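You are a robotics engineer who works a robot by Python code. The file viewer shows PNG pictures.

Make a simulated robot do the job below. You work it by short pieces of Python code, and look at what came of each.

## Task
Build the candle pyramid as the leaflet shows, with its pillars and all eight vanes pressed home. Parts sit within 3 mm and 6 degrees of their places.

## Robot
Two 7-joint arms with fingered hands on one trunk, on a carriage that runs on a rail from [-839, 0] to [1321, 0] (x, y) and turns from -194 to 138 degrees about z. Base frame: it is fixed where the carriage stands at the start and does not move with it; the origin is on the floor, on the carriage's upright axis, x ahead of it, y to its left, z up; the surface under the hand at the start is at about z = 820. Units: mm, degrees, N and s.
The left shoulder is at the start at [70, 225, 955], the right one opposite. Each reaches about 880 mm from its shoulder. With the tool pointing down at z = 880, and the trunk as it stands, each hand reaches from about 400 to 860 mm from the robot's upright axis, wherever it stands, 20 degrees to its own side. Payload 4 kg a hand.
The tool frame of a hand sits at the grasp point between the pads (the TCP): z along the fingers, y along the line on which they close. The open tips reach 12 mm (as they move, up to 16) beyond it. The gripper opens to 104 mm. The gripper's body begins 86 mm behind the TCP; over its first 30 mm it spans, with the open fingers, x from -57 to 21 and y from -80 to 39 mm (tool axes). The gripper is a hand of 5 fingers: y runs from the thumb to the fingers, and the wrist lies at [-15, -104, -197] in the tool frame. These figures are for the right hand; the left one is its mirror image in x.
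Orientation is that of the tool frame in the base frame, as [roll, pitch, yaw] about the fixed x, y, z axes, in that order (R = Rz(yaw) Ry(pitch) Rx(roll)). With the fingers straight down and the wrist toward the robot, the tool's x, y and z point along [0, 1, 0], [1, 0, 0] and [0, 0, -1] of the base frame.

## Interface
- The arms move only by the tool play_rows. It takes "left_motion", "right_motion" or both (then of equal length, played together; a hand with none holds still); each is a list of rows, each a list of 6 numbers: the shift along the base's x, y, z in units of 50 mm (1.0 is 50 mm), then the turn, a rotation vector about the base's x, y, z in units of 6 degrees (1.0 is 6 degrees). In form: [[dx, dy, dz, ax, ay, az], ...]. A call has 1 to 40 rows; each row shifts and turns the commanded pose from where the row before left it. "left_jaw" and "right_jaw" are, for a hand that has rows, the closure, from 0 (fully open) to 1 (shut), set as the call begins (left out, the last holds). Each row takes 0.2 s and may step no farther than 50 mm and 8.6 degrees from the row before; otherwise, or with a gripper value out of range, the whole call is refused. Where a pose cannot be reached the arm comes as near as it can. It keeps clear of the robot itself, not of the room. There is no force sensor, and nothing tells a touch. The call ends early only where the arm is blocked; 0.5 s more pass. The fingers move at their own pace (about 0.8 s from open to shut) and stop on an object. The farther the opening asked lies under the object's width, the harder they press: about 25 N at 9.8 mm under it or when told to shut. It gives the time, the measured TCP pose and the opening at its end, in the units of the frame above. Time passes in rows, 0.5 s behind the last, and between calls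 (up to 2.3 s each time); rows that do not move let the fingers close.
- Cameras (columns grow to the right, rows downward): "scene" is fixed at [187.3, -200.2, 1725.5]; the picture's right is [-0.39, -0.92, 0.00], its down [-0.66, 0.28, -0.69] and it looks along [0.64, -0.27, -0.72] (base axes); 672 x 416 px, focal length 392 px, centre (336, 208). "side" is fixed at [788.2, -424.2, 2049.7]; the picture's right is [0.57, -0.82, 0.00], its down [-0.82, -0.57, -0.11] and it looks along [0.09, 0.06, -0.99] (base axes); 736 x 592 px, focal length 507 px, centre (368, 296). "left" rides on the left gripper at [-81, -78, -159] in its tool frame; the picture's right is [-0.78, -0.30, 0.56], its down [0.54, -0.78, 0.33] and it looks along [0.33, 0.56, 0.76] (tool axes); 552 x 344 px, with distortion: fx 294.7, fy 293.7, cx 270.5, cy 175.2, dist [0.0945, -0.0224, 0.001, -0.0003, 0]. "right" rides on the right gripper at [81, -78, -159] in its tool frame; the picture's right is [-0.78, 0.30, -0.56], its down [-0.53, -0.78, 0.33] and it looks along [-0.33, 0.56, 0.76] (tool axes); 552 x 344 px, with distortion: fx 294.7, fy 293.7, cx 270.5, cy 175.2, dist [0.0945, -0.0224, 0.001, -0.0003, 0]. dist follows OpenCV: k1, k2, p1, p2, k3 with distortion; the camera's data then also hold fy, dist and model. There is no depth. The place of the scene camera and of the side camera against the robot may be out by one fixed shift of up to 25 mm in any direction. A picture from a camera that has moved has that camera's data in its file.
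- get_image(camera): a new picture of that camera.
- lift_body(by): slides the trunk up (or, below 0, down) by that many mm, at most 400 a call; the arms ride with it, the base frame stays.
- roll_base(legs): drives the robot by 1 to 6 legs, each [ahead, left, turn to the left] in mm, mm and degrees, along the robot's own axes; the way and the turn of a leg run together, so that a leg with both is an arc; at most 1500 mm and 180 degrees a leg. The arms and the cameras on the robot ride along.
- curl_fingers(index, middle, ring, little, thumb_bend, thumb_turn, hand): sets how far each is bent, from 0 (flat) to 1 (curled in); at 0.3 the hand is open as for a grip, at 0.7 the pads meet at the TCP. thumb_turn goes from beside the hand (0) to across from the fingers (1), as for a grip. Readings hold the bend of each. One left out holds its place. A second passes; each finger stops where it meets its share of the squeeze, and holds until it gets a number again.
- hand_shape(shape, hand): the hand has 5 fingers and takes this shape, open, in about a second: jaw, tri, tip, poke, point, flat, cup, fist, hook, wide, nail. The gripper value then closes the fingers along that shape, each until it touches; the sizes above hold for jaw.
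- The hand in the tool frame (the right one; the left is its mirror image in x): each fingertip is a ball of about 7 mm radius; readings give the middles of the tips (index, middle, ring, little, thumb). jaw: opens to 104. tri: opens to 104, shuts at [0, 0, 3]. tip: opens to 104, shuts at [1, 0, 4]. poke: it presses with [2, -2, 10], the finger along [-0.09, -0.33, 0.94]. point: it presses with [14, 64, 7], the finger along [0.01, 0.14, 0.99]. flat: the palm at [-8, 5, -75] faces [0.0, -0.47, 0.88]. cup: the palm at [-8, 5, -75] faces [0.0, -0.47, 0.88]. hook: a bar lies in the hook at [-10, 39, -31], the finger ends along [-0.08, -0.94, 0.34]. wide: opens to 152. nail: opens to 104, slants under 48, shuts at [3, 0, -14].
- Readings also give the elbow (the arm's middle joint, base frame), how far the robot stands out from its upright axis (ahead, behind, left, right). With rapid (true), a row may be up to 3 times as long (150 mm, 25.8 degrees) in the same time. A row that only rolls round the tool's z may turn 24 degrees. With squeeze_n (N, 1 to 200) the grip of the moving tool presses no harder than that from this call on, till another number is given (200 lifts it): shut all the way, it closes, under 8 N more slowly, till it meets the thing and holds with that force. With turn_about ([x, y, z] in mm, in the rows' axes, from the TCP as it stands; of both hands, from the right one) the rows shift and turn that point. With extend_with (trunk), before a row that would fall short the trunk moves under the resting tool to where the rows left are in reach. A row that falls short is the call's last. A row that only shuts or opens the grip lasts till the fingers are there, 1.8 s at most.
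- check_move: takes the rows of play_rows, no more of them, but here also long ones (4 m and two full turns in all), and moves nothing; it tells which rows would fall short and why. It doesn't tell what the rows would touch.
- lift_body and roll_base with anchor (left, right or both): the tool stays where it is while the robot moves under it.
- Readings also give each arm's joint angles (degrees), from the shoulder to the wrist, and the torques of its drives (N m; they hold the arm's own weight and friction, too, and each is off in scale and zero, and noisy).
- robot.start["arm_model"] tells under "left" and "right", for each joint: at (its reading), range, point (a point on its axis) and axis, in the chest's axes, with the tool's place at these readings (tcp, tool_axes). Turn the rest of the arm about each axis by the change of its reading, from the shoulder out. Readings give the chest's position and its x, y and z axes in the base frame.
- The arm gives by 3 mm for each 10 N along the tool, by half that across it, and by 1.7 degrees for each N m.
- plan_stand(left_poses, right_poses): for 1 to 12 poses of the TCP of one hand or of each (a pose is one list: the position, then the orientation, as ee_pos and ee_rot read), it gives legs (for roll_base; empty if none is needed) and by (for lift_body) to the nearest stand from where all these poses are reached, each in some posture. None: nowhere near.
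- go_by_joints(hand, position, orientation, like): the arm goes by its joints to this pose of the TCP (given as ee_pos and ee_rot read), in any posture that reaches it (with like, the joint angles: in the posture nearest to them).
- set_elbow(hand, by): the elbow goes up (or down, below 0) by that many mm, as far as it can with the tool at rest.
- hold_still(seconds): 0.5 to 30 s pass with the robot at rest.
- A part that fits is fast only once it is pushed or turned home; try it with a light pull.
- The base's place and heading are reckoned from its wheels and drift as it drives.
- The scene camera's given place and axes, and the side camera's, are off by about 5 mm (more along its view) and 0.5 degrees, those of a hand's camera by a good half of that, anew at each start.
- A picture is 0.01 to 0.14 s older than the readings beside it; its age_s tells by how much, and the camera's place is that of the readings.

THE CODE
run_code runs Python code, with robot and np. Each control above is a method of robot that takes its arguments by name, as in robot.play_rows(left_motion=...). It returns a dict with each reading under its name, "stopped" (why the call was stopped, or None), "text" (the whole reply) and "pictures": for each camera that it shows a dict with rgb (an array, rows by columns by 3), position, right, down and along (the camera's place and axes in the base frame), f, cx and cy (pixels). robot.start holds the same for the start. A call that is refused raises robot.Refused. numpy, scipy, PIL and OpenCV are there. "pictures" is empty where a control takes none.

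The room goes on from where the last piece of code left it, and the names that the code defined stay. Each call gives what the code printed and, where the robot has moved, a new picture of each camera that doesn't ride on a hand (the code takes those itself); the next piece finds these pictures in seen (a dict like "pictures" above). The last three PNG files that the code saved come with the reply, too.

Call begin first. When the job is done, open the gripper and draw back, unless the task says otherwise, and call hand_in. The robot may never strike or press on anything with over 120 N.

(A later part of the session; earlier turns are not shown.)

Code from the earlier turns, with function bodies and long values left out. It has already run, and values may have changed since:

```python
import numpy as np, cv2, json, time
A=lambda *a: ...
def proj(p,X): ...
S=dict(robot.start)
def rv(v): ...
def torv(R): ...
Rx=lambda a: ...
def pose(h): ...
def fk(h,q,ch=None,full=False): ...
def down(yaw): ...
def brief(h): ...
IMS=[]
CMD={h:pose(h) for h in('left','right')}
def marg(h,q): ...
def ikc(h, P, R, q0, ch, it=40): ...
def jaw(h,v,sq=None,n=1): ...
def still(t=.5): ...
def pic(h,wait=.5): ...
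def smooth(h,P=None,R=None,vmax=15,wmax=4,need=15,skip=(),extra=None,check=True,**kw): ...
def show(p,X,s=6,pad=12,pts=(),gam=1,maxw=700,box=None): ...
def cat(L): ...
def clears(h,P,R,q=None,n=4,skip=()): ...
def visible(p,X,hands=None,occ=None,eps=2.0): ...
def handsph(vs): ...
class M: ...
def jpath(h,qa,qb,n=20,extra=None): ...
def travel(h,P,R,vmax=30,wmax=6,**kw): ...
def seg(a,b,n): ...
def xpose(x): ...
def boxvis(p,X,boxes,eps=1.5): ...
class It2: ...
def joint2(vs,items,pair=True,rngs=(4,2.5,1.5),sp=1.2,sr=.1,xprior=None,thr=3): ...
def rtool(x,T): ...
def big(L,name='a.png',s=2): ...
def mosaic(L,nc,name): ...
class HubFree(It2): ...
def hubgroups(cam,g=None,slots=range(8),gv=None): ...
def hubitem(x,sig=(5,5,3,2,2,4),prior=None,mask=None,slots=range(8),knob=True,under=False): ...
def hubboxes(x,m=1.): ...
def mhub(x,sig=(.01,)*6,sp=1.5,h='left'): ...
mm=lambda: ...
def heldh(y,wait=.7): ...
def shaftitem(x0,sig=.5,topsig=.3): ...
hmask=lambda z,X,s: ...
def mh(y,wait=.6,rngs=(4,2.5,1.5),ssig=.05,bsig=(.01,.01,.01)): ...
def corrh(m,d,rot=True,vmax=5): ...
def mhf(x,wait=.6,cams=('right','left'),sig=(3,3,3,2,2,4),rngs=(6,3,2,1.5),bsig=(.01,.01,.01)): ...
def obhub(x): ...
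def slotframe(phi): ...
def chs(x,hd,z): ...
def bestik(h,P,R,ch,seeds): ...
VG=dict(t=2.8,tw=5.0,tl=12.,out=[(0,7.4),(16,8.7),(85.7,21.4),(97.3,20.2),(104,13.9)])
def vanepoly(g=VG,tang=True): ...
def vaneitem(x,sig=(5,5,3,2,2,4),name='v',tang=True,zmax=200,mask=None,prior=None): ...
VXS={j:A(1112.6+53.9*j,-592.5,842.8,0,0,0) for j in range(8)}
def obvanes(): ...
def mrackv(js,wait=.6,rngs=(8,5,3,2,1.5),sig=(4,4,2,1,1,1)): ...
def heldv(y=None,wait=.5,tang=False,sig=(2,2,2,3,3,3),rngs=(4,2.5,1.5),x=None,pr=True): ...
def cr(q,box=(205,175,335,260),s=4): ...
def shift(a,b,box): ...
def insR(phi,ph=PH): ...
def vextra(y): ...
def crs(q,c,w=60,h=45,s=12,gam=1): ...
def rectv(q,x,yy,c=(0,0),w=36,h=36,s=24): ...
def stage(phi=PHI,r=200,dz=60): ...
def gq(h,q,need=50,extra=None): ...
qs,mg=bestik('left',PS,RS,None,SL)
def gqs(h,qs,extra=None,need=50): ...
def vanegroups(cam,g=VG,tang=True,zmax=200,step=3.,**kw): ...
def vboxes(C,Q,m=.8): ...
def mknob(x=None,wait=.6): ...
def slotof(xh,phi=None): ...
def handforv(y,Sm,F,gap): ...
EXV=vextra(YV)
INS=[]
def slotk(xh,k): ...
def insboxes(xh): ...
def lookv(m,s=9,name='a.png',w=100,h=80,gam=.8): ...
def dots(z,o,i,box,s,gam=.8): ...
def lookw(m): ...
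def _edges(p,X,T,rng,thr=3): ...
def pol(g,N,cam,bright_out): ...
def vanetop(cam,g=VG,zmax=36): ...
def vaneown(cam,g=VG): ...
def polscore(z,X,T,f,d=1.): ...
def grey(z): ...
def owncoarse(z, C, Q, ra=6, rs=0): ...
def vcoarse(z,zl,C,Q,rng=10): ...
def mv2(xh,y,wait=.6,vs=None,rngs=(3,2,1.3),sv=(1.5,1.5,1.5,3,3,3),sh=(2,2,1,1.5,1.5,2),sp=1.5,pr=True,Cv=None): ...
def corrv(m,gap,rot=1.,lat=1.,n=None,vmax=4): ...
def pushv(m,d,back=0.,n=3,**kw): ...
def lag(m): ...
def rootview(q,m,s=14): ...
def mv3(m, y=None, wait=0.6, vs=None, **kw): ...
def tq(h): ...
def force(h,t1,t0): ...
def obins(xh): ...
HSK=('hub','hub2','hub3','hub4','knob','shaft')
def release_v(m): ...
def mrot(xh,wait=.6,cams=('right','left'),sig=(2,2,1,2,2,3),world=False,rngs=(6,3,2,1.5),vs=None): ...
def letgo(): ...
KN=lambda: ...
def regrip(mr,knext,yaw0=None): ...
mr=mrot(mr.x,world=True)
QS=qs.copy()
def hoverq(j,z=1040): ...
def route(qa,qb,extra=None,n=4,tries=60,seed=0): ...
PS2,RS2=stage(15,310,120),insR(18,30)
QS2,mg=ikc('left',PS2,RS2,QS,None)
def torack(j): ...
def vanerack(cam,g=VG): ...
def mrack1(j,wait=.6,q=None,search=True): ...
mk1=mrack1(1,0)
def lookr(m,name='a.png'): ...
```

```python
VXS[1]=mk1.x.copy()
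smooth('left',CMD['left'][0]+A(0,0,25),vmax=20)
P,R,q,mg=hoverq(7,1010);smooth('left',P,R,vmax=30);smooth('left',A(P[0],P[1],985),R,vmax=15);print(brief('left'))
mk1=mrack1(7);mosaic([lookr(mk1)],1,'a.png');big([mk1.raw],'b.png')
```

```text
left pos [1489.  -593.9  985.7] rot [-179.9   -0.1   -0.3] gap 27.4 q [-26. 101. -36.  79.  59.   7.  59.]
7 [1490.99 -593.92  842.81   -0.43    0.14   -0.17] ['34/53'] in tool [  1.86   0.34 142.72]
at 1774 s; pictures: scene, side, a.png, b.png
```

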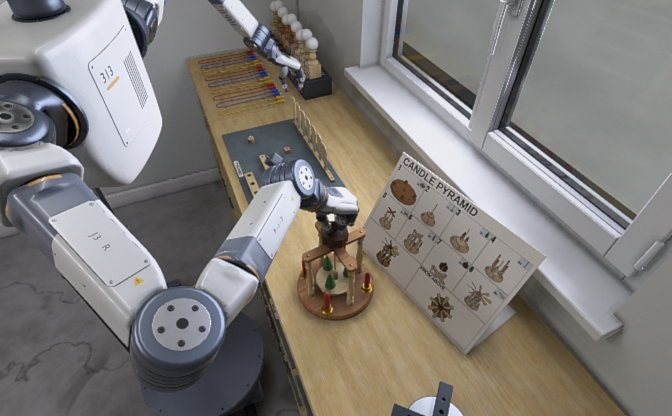

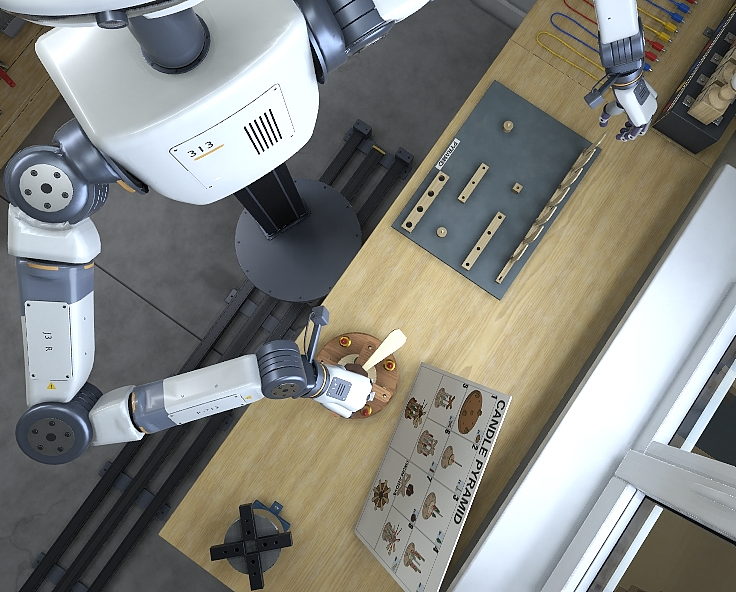

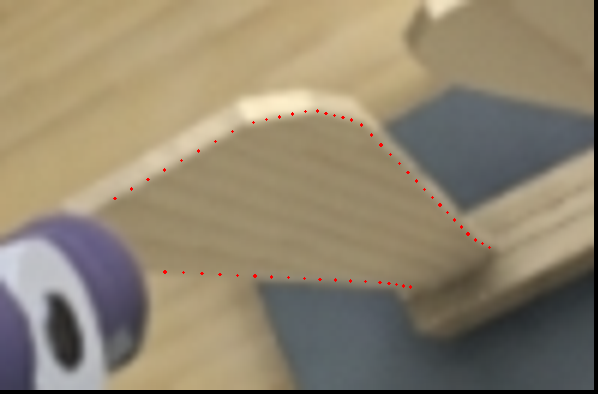

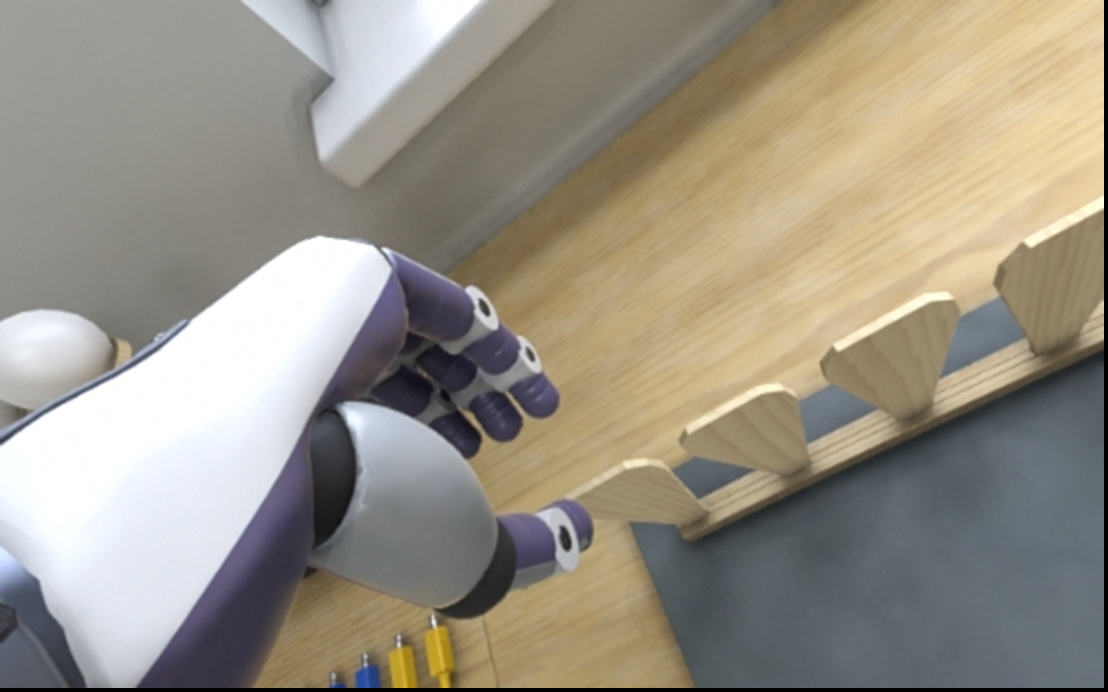

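```python
def pickv(j,m):
    ims=[]
    def aim(m,z):
        C,Q=xpose(m.x);t=C+Q@A(0,0,45);d=t+A(-1.3,-.7,0)-m.T[0];d[2]=z-m.T[0][2];return d
    VXS[j]=m.x.copy();obvanes()
    smooth('left',CMD['left'][0]+aim(m,925),vmax=15,skip=('v%d'%j,'vl%d'%j),need=1)
    m=mrack1(j);ims.append(lookr(m));assert np.abs(m.y[0][:2]).max()<4.5
    VXS[j]=m.x.copy();smooth('left',CMD['left'][0]+aim(m,888),vmax=10,check=False)
    m=mrack1(j);ims.append(lookr(m));d=aim(m,888);print('last correction',d);assert np.abs(d).max()<3.5
    if np.linalg.norm(d[:2])>.8: smooth('left',CMD['left'][0]+d*A(1,1,0),check=False)
    jaw('left',.9,sq=12,n=2);print('gap',jaw('left',1.,sq=12,n=3))
    smooth('left',CMD['left'][0]+A(0,0,8),vmax=3,check=False)
    smooth('left',CMD['left'][0]+A(0,0,32),vmax=6,check=False)
    q=pic('left',.5);ims.append(cr(q,s=5));mosaic(ims,3,'a.png');return q
q=pickv(7,mk1)
```

```text
7 [1490.81 -592.27  842.99    0.24    0.4    -0.18] ['38/49'] in tool [ 1.89 -1.14 82.86]
7 [1490.8  -591.58  843.17    0.39    0.46   -0.29] ['35/47'] in tool [-0.07 -0.4  43.85]
last correction [-0.91 -0.56  0.98]
gap 0.2
at 1787 s; pictures: scene, side, a.png
```

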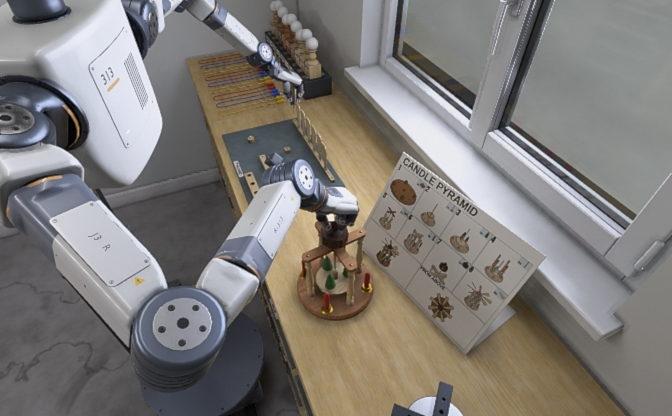

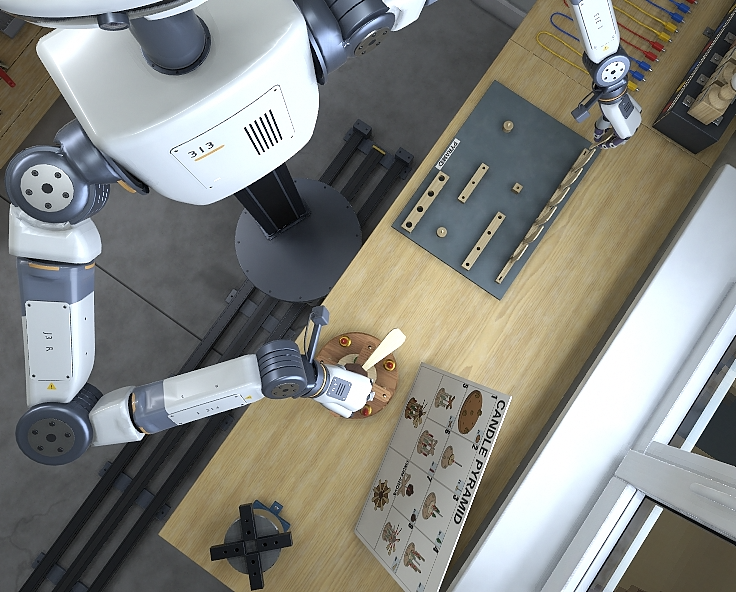

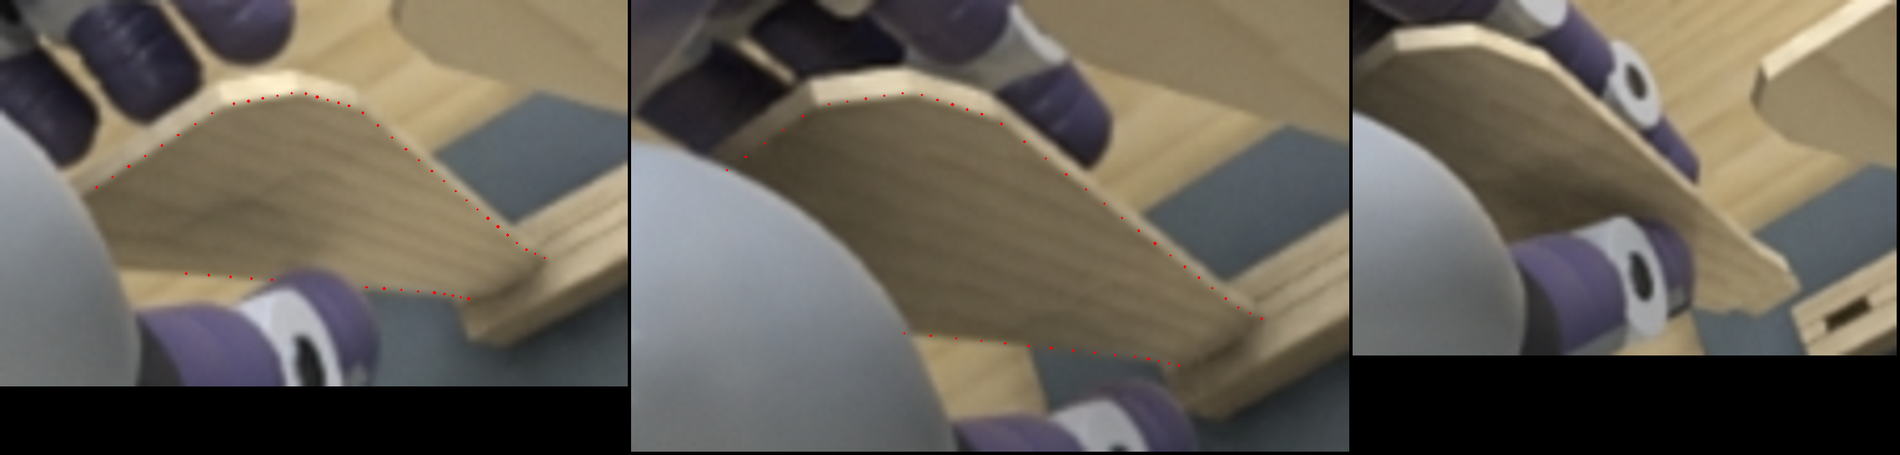

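```python
YV=(A(.9,-4.2,44.),rv(A(5.,0,2.))@np.diag([1,-1,-1.]));EXV=vextra(YV)
def tohub(j,xh):
    del VXS[j];obvanes();obins(xh)
    smooth('left',A(CMD['left'][0][0],CMD['left'][0][1],1085),vmax=20,check=False)
    if not gqs('left',route(A(S['left_joint angles']),QS2,EXV),EXV,need=45): raise RuntimeError('route')
    Sm,F,k=slotof(xh);assert k not in INS
    P,R=handforv(YV,Sm,F,75);travel('left',P,R,need=20,extra=EXV,vmax=25)
    P,R=handforv(YV,Sm,F,18);print('final clearances',clears('left',handforv(YV,Sm,F,-10)[0],R,n=3));smooth('left',P,R,extra=EXV,need=5,vmax=12,skip=HSK)
    return firstm(xh)
def firstm(xh,vs=None):
    if vs is None: still(.6);vs=[pic(c,0) for c in('right','left')]
    T=vs[1]['T'];C,Q=T[0]+T[1]@YV[0],T[1]@YV[1]
    C,Q,o1=owncoarse(vs[1],C,Q,4.8,2.25)
    H=hubitem(xh,(2,2,1,2,2,3),slots=[k for k in range(8) if k not in INS],mask=lambda z,X,s:boxvis(z,X,vboxes(C,Q,2.5)+insboxes(s['h']),.1));H.occ=[]
    v2,o=joint2(vs,[H],rngs=(6,3,2,1.5),sp=1.5,sr=.15,thr=2);T2=v2[1]['T'];W=T2[1]@T[1].T;C,Q=T2[0]+W@(C-T[0]),W@Q
    C,o2=vcoarse(v2[0],v2[1],C,Q,8);print('search',o1,o2)
    n=mv2(o['h'],None,vs=v2,Cv=(C,Q),rngs=(4,2.5,1.5),pr=False);n.raw=vs
    print('%.1f e'%S['time'],n.e,'rot',n.w.round(1),'| hub',n.x.round(1),'y',n.y[0].round(1),torv(n.y[1]@np.diag([1,-1,-1.])).round(1),list(n.o['inl'].values()));return n
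m=tohub(7,mr.x);lookw(m)
```

```text
route [ 10. 100. -41. 104.  47.  40.  66.] ((np.float64(78.3), 'v6'), (np.float64(155.9), 'w2_4'), 408, 206, 1085, 1152)
jpath (np.float64(76.9), 'v6') 519 1084
left pos [1328.9 -613.1 1107.9] rot [170.1  19.2 -18.8] gap 0.2 q [  4. 107. -51.  94.  26.  20.  91.] None elbow [1458.6, -276.2, 1496.1]
jpath (np.float64(104.4), 'v4') 451 1107
left pos [1194.4 -617.5 1193.4] rot [145.   28.8 -44.4] gap 0.2 q [ 10. 102. -46. 101.  38.  34.  75.] None elbow [1465.3, -277.3, 1464.5]
jpath (np.float64(199.4), 'v1') 343 1191
left pos [1107.3 -558.  1201.8] rot [122.9  28.7 -66.5] gap 0.2 q [ 10.  93. -49. 107.  46.  47.  55.] None elbow [1468.3, -286.3, 1413.7]
jpath (np.float64(162.6), 'w2_4') 246 1157
left pos [1048.7 -447.3 1156. ] rot [106.3  28.5 -76.5] gap 0.2 q [ -6.  79. -48. 113.  48.  60.  31.] None elbow [1460.4, -275.6, 1330.7]
jpath (np.float64(156.4), 'w2_4') 203 1155
left pos [1025.  -362.1 1161. ] rot [ 90.1  30.  -72.1] gap 0.2 q [  58.   62. -142.  120.   69.  101.   -8.] None elbow [1376.9, -382.1, 1300.9]
left pos [ 859.5 -354.8 1035. ] rot [ 85.7  39.2 -57.3] gap 0.2 q [ 18.  26. -98.  87.  77.  98. -13.] (np.float64(73.7), 'xa')
final clearances [(5.7, 'xa'), (9.4, 'PP0'), (14.3, 'P0')]
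search [33.77 -1.8  -0.    2.25 -0.75] [39.54 -2.    1.  ]
1804.7 e [-3.64  2.7  15.65] rot [ 4.  -1.6  4.6] | hub [ 727.  -436.4 1047.2    1.7   -2.5 -101.7] y [ 1.5 -2.5 41.4] [ 2.2  0.6 -0.5] ['59/106', '92/139', '52/54', '50/56']
at 1805 s; pictures: scene, side, a.png
```

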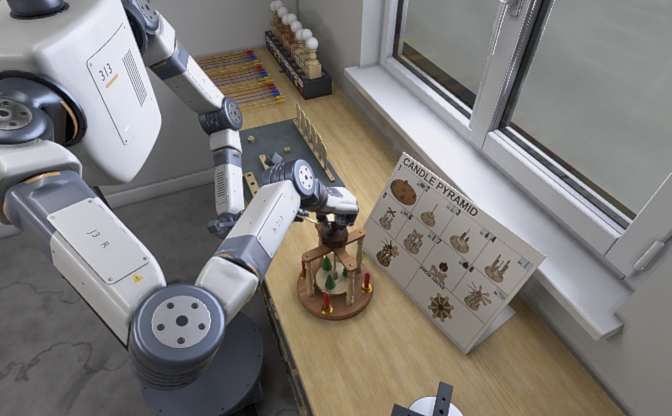

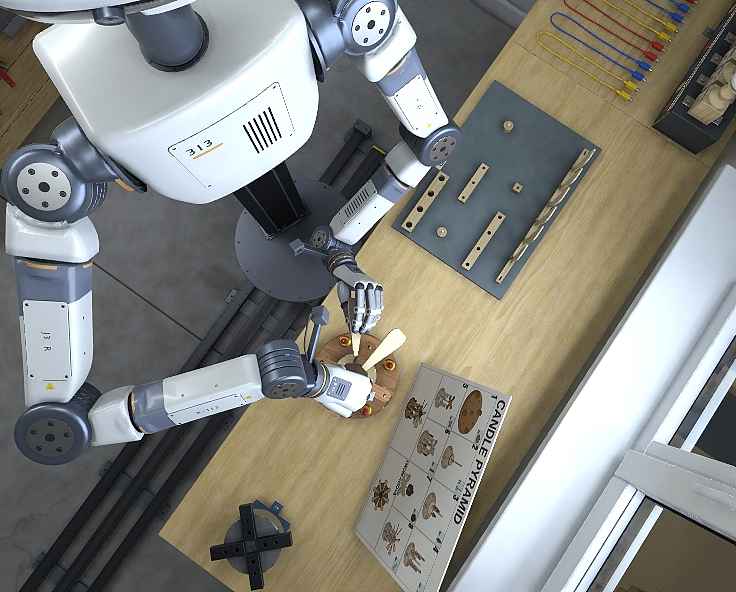

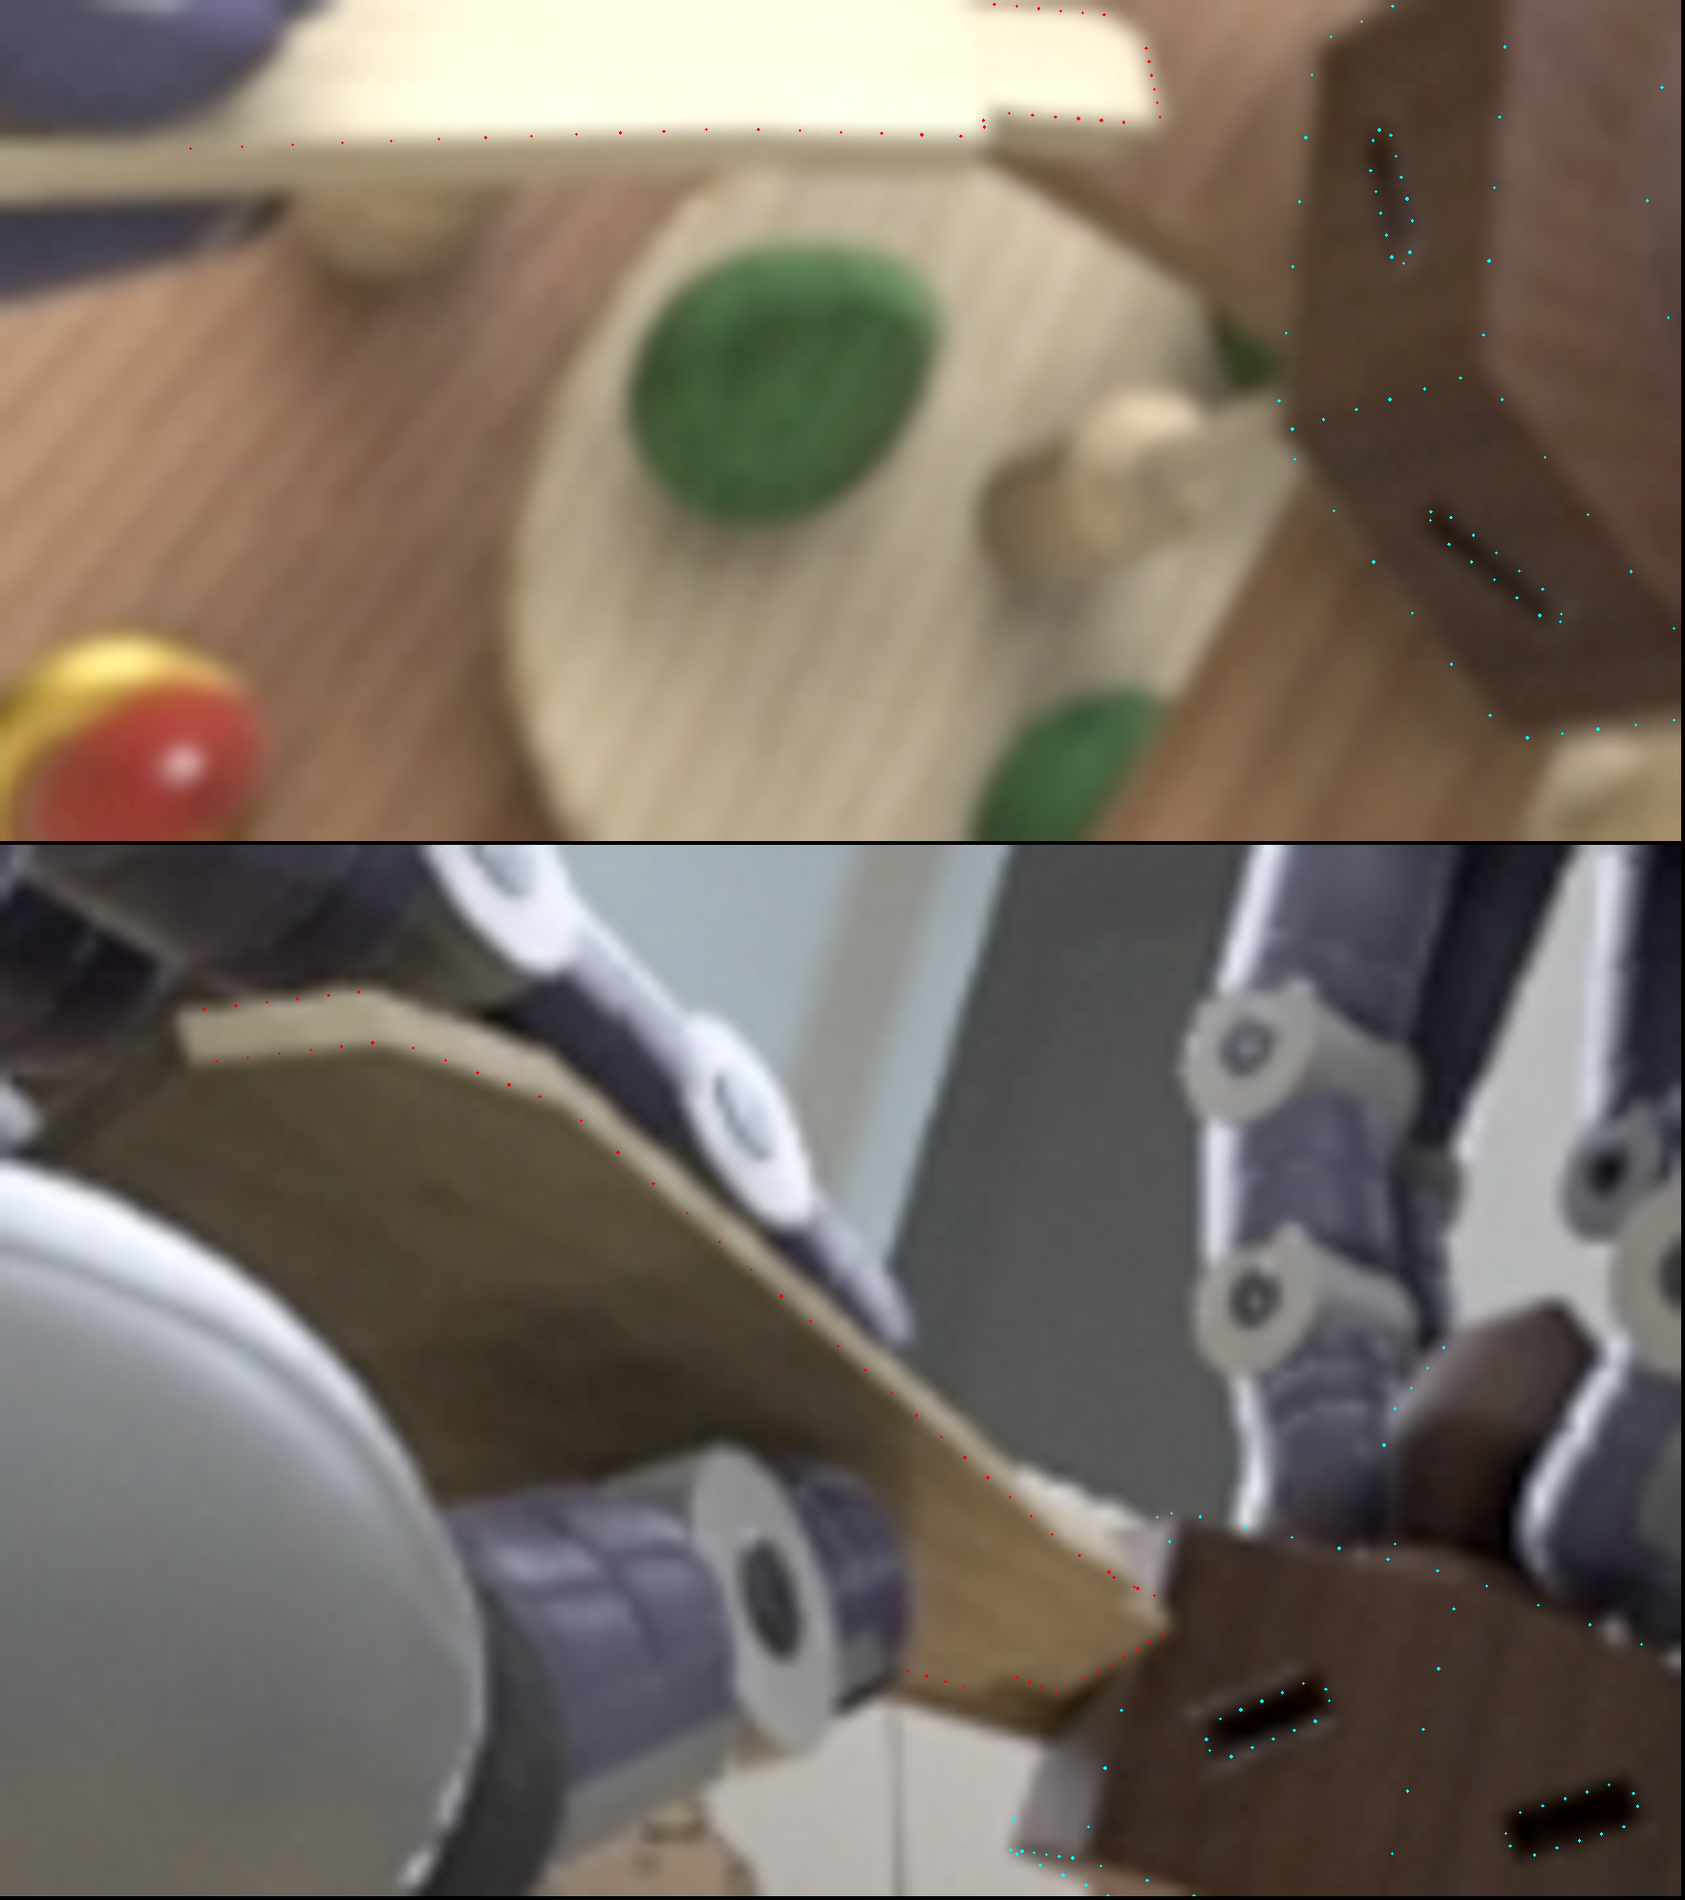

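```python
print(m.o['D'],brief('right'),pose('right')[0]-CMD['right'][0],pose('left')[0]-CMD['left'][0])
mr2=mrot(m.x,world=True,vs=m.raw);print(mr2.o['D'])
mr3=mrot(mr.x,world=True,vs=mr.raw);print(mr3.o['D'])
mosaic([show(v,np.vstack(list(mr2.o['X'][i].values())),pad=10,maxw=900) for i,v in enumerate(mr2.vs)],2,'a.png')
mosaic([mr.raw[0]['rgb'],m.raw[0]['rgb']],2,'b.png');print(mr.raw[0]['T'][0],m.raw[0]['T'][0])
```

```text
[[ 0.2   0.19 -2.12 -0.01  0.    0.15]
 [-0.72 -0.59  1.63 -0.01  0.02 -0.14]] right pos [ 726.4 -438.8 1061.2] rot [179.5   0.1  11.6] gap 9.5 q [ 63.  42. -86. 115.  39. -58.  48.] [ 0.68 -0.3   3.28] [ 1.   -0.56 -1.02]
hub [ 724.56 -439.97 1046.59    1.68   -2.87 -102.4 ] knob in tool [-0.86 -1.23 -1.56] ['51/103', '96/144', '105/220', '95/125'] [-1.63 -2.32  0.18]
[[-1.63 -2.32  0.18  0.23 -0.1  -0.04]
 [-1.22 -1.4   0.89  0.04  0.04 -0.04]]
hub [ 725.22 -440.05 1046.55    2.12    0.61 -102.54] knob in tool [-0.06 -0.5  -1.58] ['57/103', '81/106', '133/219', '93/128'] [-0.22 -2.04  0.3 ]
[[-0.22 -2.04  0.3   0.21  0.09 -0.09]
 [-1.17  0.07 -0.19 -0.03  0.08  0.19]]
[ 725.76 -439.09 1060.67] [ 726.48 -439.16 1060.83]
at 1805 s; pictures: a.png, b.png
```

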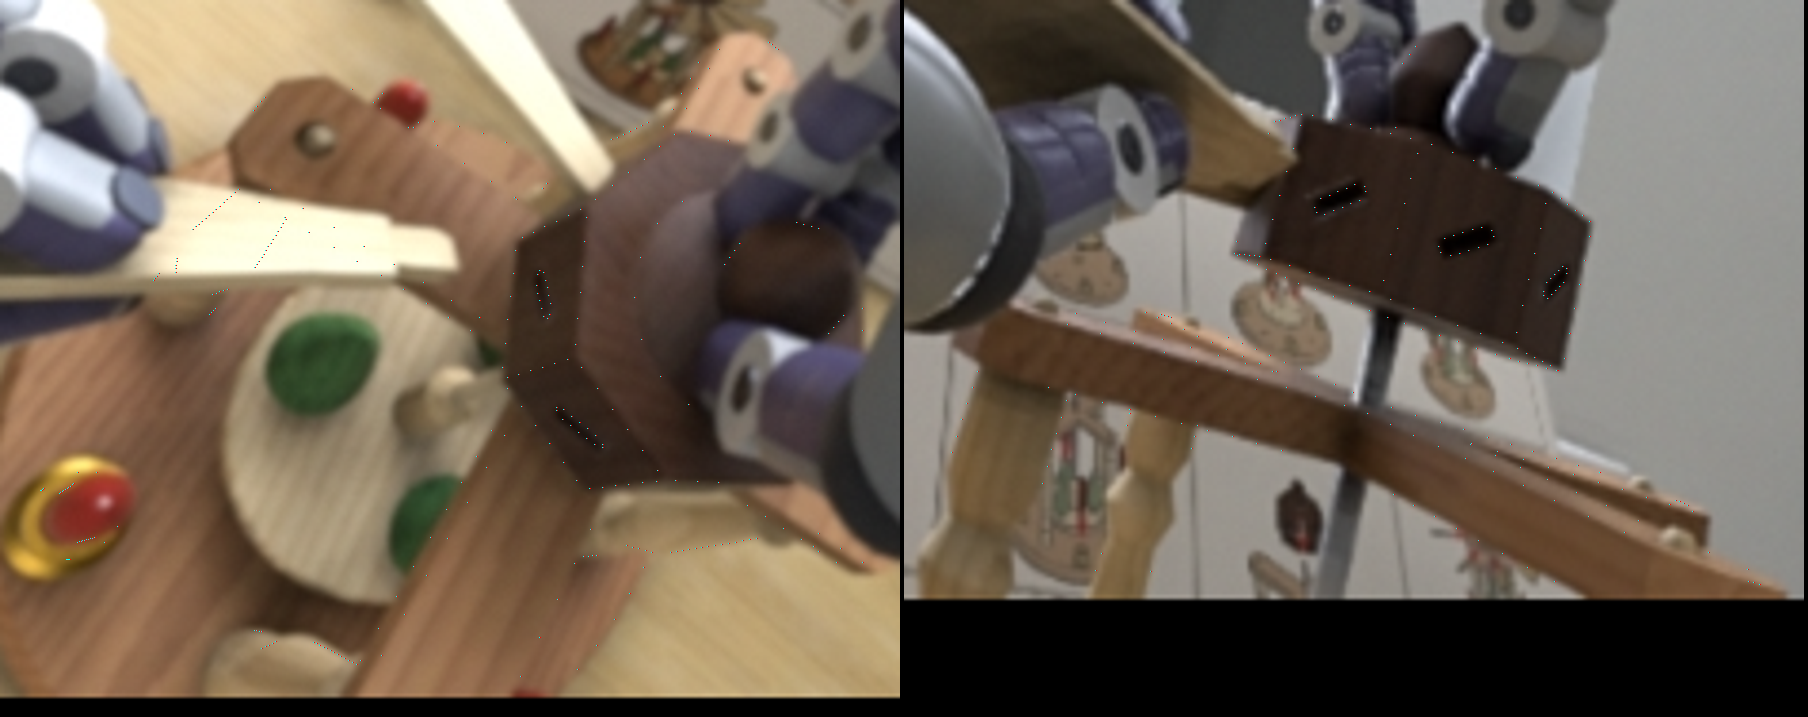

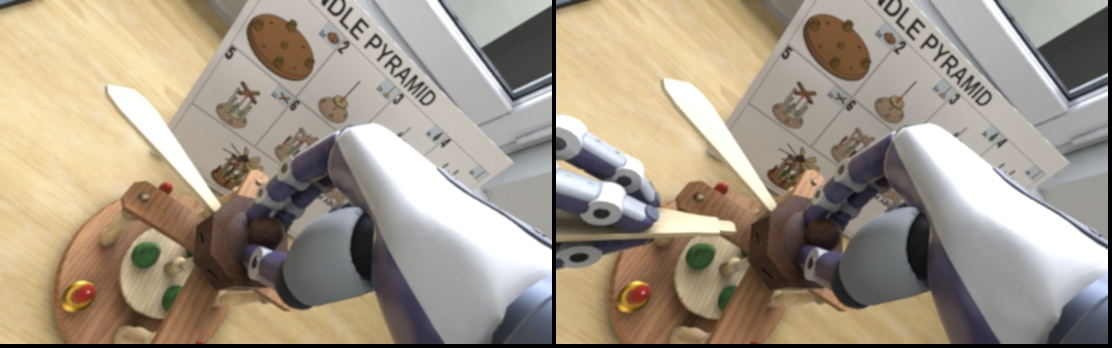

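```python
BIAS=A(.2,0.)
def enter(m):
    corrv(m,7);m=mv3(m)
    m.w[2]*=.6;corrv(m,2,rot=.8,n=3);m=mv3(m)
    for i in range(4):
        e=m.e[:2]-BIAS
        if abs(e[0])<1.1 and abs(e[1])<.85 and np.abs(m.w[:2]).max()<2 and abs(m.w[2])<3.5 and m.e[2]<4: break
        m.w[2]*=.6;corrv(m,2,rot=.7,lat=.8,n=2);m=mv3(m)
    else: print('not aligned');return m,False
    corrv(m,-3.5,rot=0,lat=.8,n=3);m=mv3(m);print('   ',lag(m))
    return m,m.e[2]<-2.2
m,ok=enter(m);print(ok);lookv(m)
```

```text
1806.7 e [2.02 0.07 7.24] rot [ 0.4 -1.9 -1.2] | hub [ 727.5 -437.1 1046.8    2.4   -2.9 -102. ] y [ 0.1 -2.7 41.4] [ 2.5 -0.8  0.4] ['58/103', '67/102', '52/55', '51/56']
1808.2 e [ 0.29 -0.34  2.04] rot [-0.4 -0.3 -0.8] | hub [ 727.  -436.5 1046.5    2.    -2.5 -101.8] y [ 0.3 -2.2 41.7] [ 2.4 -0.9  0.6] ['53/94', '65/96', '53/55', '46/56']
1809.7 e [ 0.03  0.13 -3.57] rot [-2.3 -1.3 -0.8] | hub [ 727.7 -436.5 1046.9    1.9   -1.8 -100.7] y [-0.3 -3.2 41.2] [ 3.1 -1.2  0.2] ['49/87', '68/94', '44/45', '44/47']
    lagL [-0.29  0.51  0.41] lagR [1.32 3.06 0.48] hub [ 727.65 -436.47]
True
at 1810 s; pictures: scene, side, a.png
```

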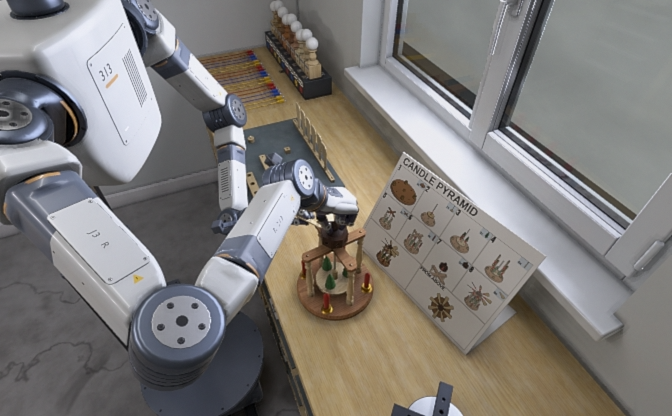

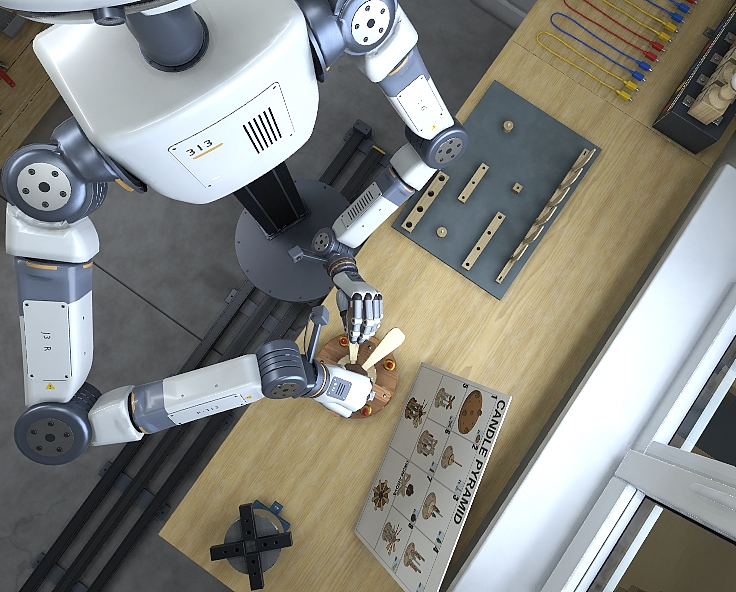

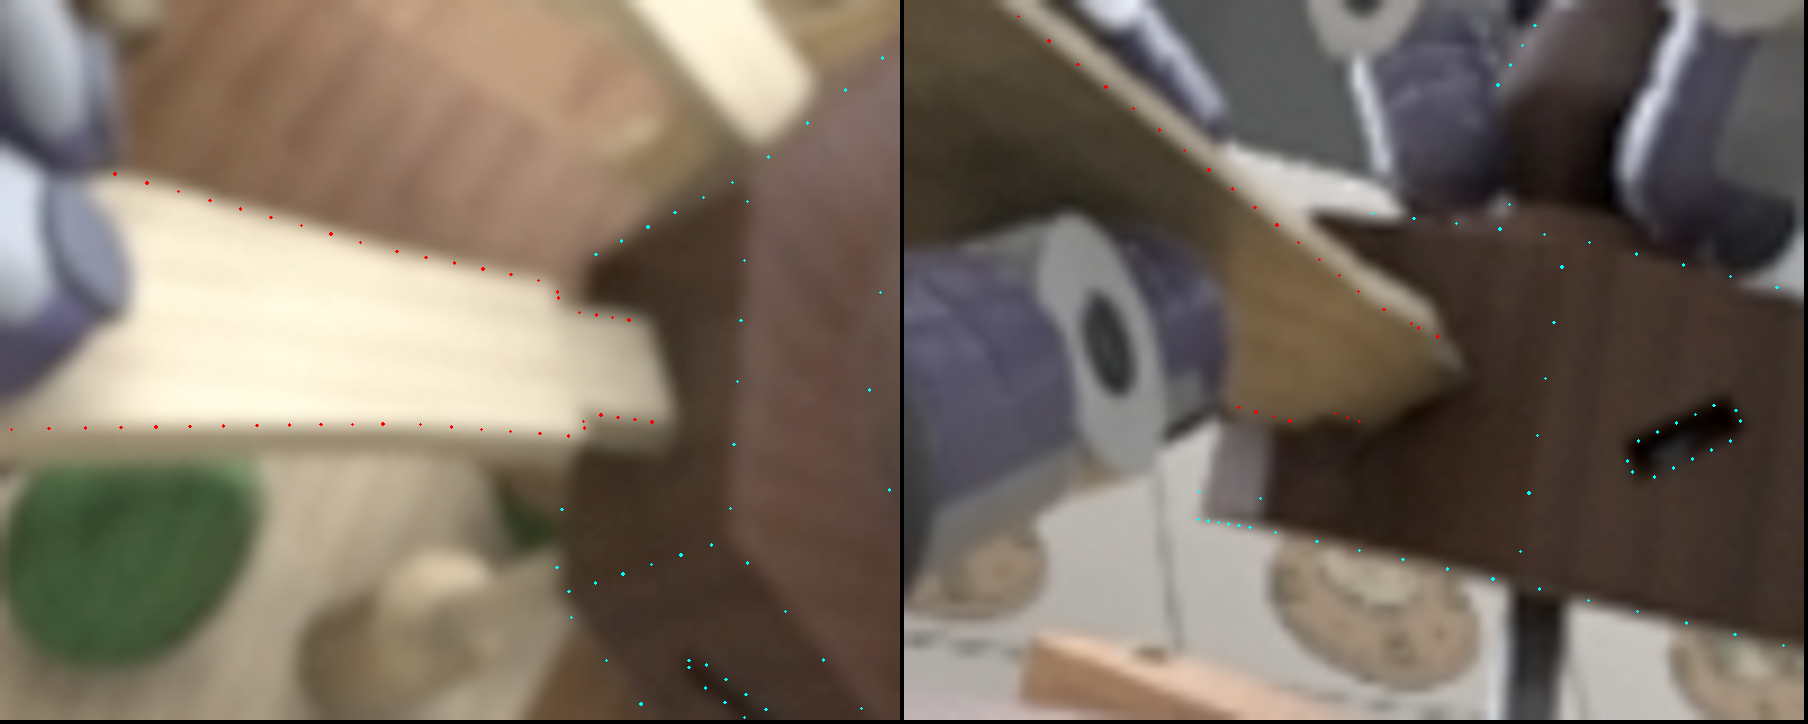

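```python
def home(m,target=13.5):
    corrv(m,-7.5,rot=.5,lat=0,n=3);m=mv3(m)
    if m.e[2]>-5.5: print('does not slide in',lag(m));return m,False
    jaw('right',1,sq=25,n=1);jaw('left',1,sq=25,n=2);still(.5);t0=tq('left'),tq('right')
    pushv(m,m.e[2]+10.3+1,n=3);m=mv3(m);F=lambda:(m.F.T@force('left',tq('left'),t0[0]),m.F.T@force('right',tq('right'),t0[1]));print('    F',*F())
    dl=dr=0
    for d,b in ((4.5,2),(3,1),(2,.8),(2,.8)):
        pushv(m,d,b,n=4);dl+=d;dr+=b;m=mv3(m,wait=.7);f=F();print('    F',*f,lag(m))
        if -f[0][2]>target: break
    r1=m.raw[0]
    pushv(m,-dl+.5,-dr,n=4);m=mv3(m);print('    F',*F());r2=m.raw[0]
    pushv(m,-4.8,-1,n=3);m=mv3(m);f=F();print('    pull F',*f,lag(m));r3=m.raw[0];ok=m.e[2]<-9.3 and f[0][2]>2
    pushv(m,3.2,1,n=3)
    mosaic([rootview(r,m) for r in (r1,r2,r3)],3,'b.png');return m,ok
m,ok=home(m);print(ok)
```

```text
1811.2 e [ 0.25  0.13 -8.7 ] rot [ 1.3  0.6 -0.2] | hub [ 727.4 -436.2 1046.7    2.4   -2.7 -102.1] y [ 0.5 -2.1 42.7] [ 2.2 -0.9  0.2] ['45/86', '67/93', '32/37', '41/42']
1815.6 e [  2.26  -4.79 -13.12] rot [-3.1 -7.6 -7.5] | hub [ 729.4 -436.7 1046.8    6.3   -2.8 -101.5] y [-3.6 -5.8 41.8] [ 8.  -7.8  3.8] ['12/100', '16/113', '30/30', '39/40']
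    F [ 0.02 -0.76 -4.35] [-0.35  0.77  1.87]
1817.4 e [  3.06  -5.98 -13.78] rot [-2.9 -4.9 -9.6] | hub [ 728.1 -435.8 1047.1    6.1   -2.3 -104.3] y [-5.2 -7.9 39.3] [ 8.8 -7.8  5.9] ['13/110', '15/114', '27/29', '37/40']
    F [ 0.3  -0.63 -6.75] [-0.24  1.21  2.58] lagL [-0.42  0.43  2.12] lagR [ 0.46  1.58 -1.51] hub [ 728.13 -435.82]
Traceback (most recent call last):
  File "code291", line 15, in <module>
    m,ok=home(m);print(ok)
         ~~~~^^^
  File "code291", line 8, in home
    pushv(m,d,b,n=4);dl+=d;dr+=b;m=mv3(m,wait=.7);f=F();print('    F',*f,lag(m))
                                   ~~~^^^^^^^^^^^
  File "code277", line 4, in mv3
    if fr(n,2)<.75 or fr(n,3)<.7:
                      ~~^^^^^
  File "code277", line 3, in <lambda>
    n=mv2(m.x,m.y if y is None else y,wait,vs=vs,rngs=(5,3,2,1.3),pr=False,**kw);fr=lambda n,k:(lambda a:int(a[0])/max(1,int(a[1])))(list(n.o['inl'].values())[k].split('/'))
                                                                                                                                     ~~~~~~~~~~~~~~~~~~~~~~~~~^^^
IndexError: list index out of range
at 1819 s; pictures: scene, side
```

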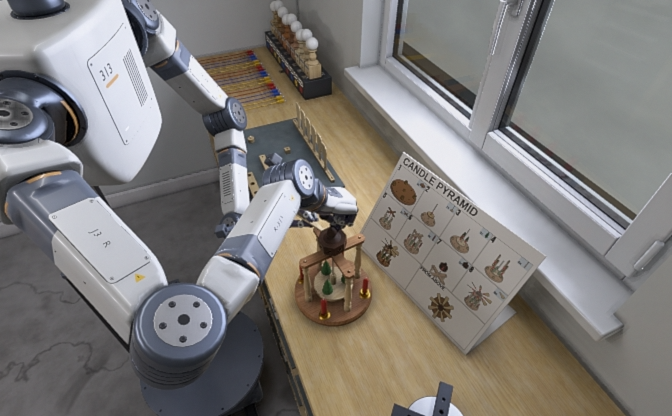

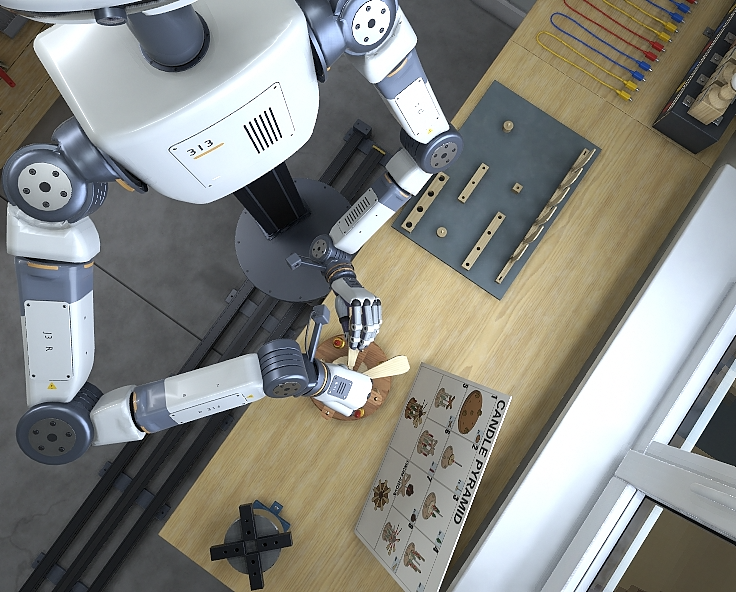

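```python
Lr=[p for p in IMS if p['cam']=='right'][-4:];Ll=[p for p in IMS if p['cam']=='left'][-4:]
qr,ql=pic('right',0),pic('left',0)
mosaic([cr(q,(100,150,380,330),2) for q in Lr[:3]+[qr]]+[cr(q,(230,170,510,344),2) for q in Ll[:3]+[ql]],4,'b.png');big([qr,ql])
print(brief('right'),brief('left'),A(S['right_fingertips']),pose('right')[0]-CMD['right'][0],pose('left')[0]-CMD['left'][0])
```

```text
right pos [ 729.  -437.1 1058.7] rot [179.9   0.1  11.9] gap 0.0 q [ 63.  41. -86. 115.  39. -59.  48.] left pos [ 782.9 -399.  1035.4] rot [ 91.9  35.2 -52.7] gap 0.2 q [ 23.  18. -94.  81.  82.  89. -18.] [[  8.    0.7   3.3]
 [-10.1  -1.9  -0.4]
 [-25.1  -4.1 -65.1]
 [-37.1  -4.6 -70.4]
 [ -0.1  10.2  -5.3]] [ 0.76 -0.19  0.78] [ 1.99  0.17 -0.17]
at 1819 s; pictures: b.png, a.png
```

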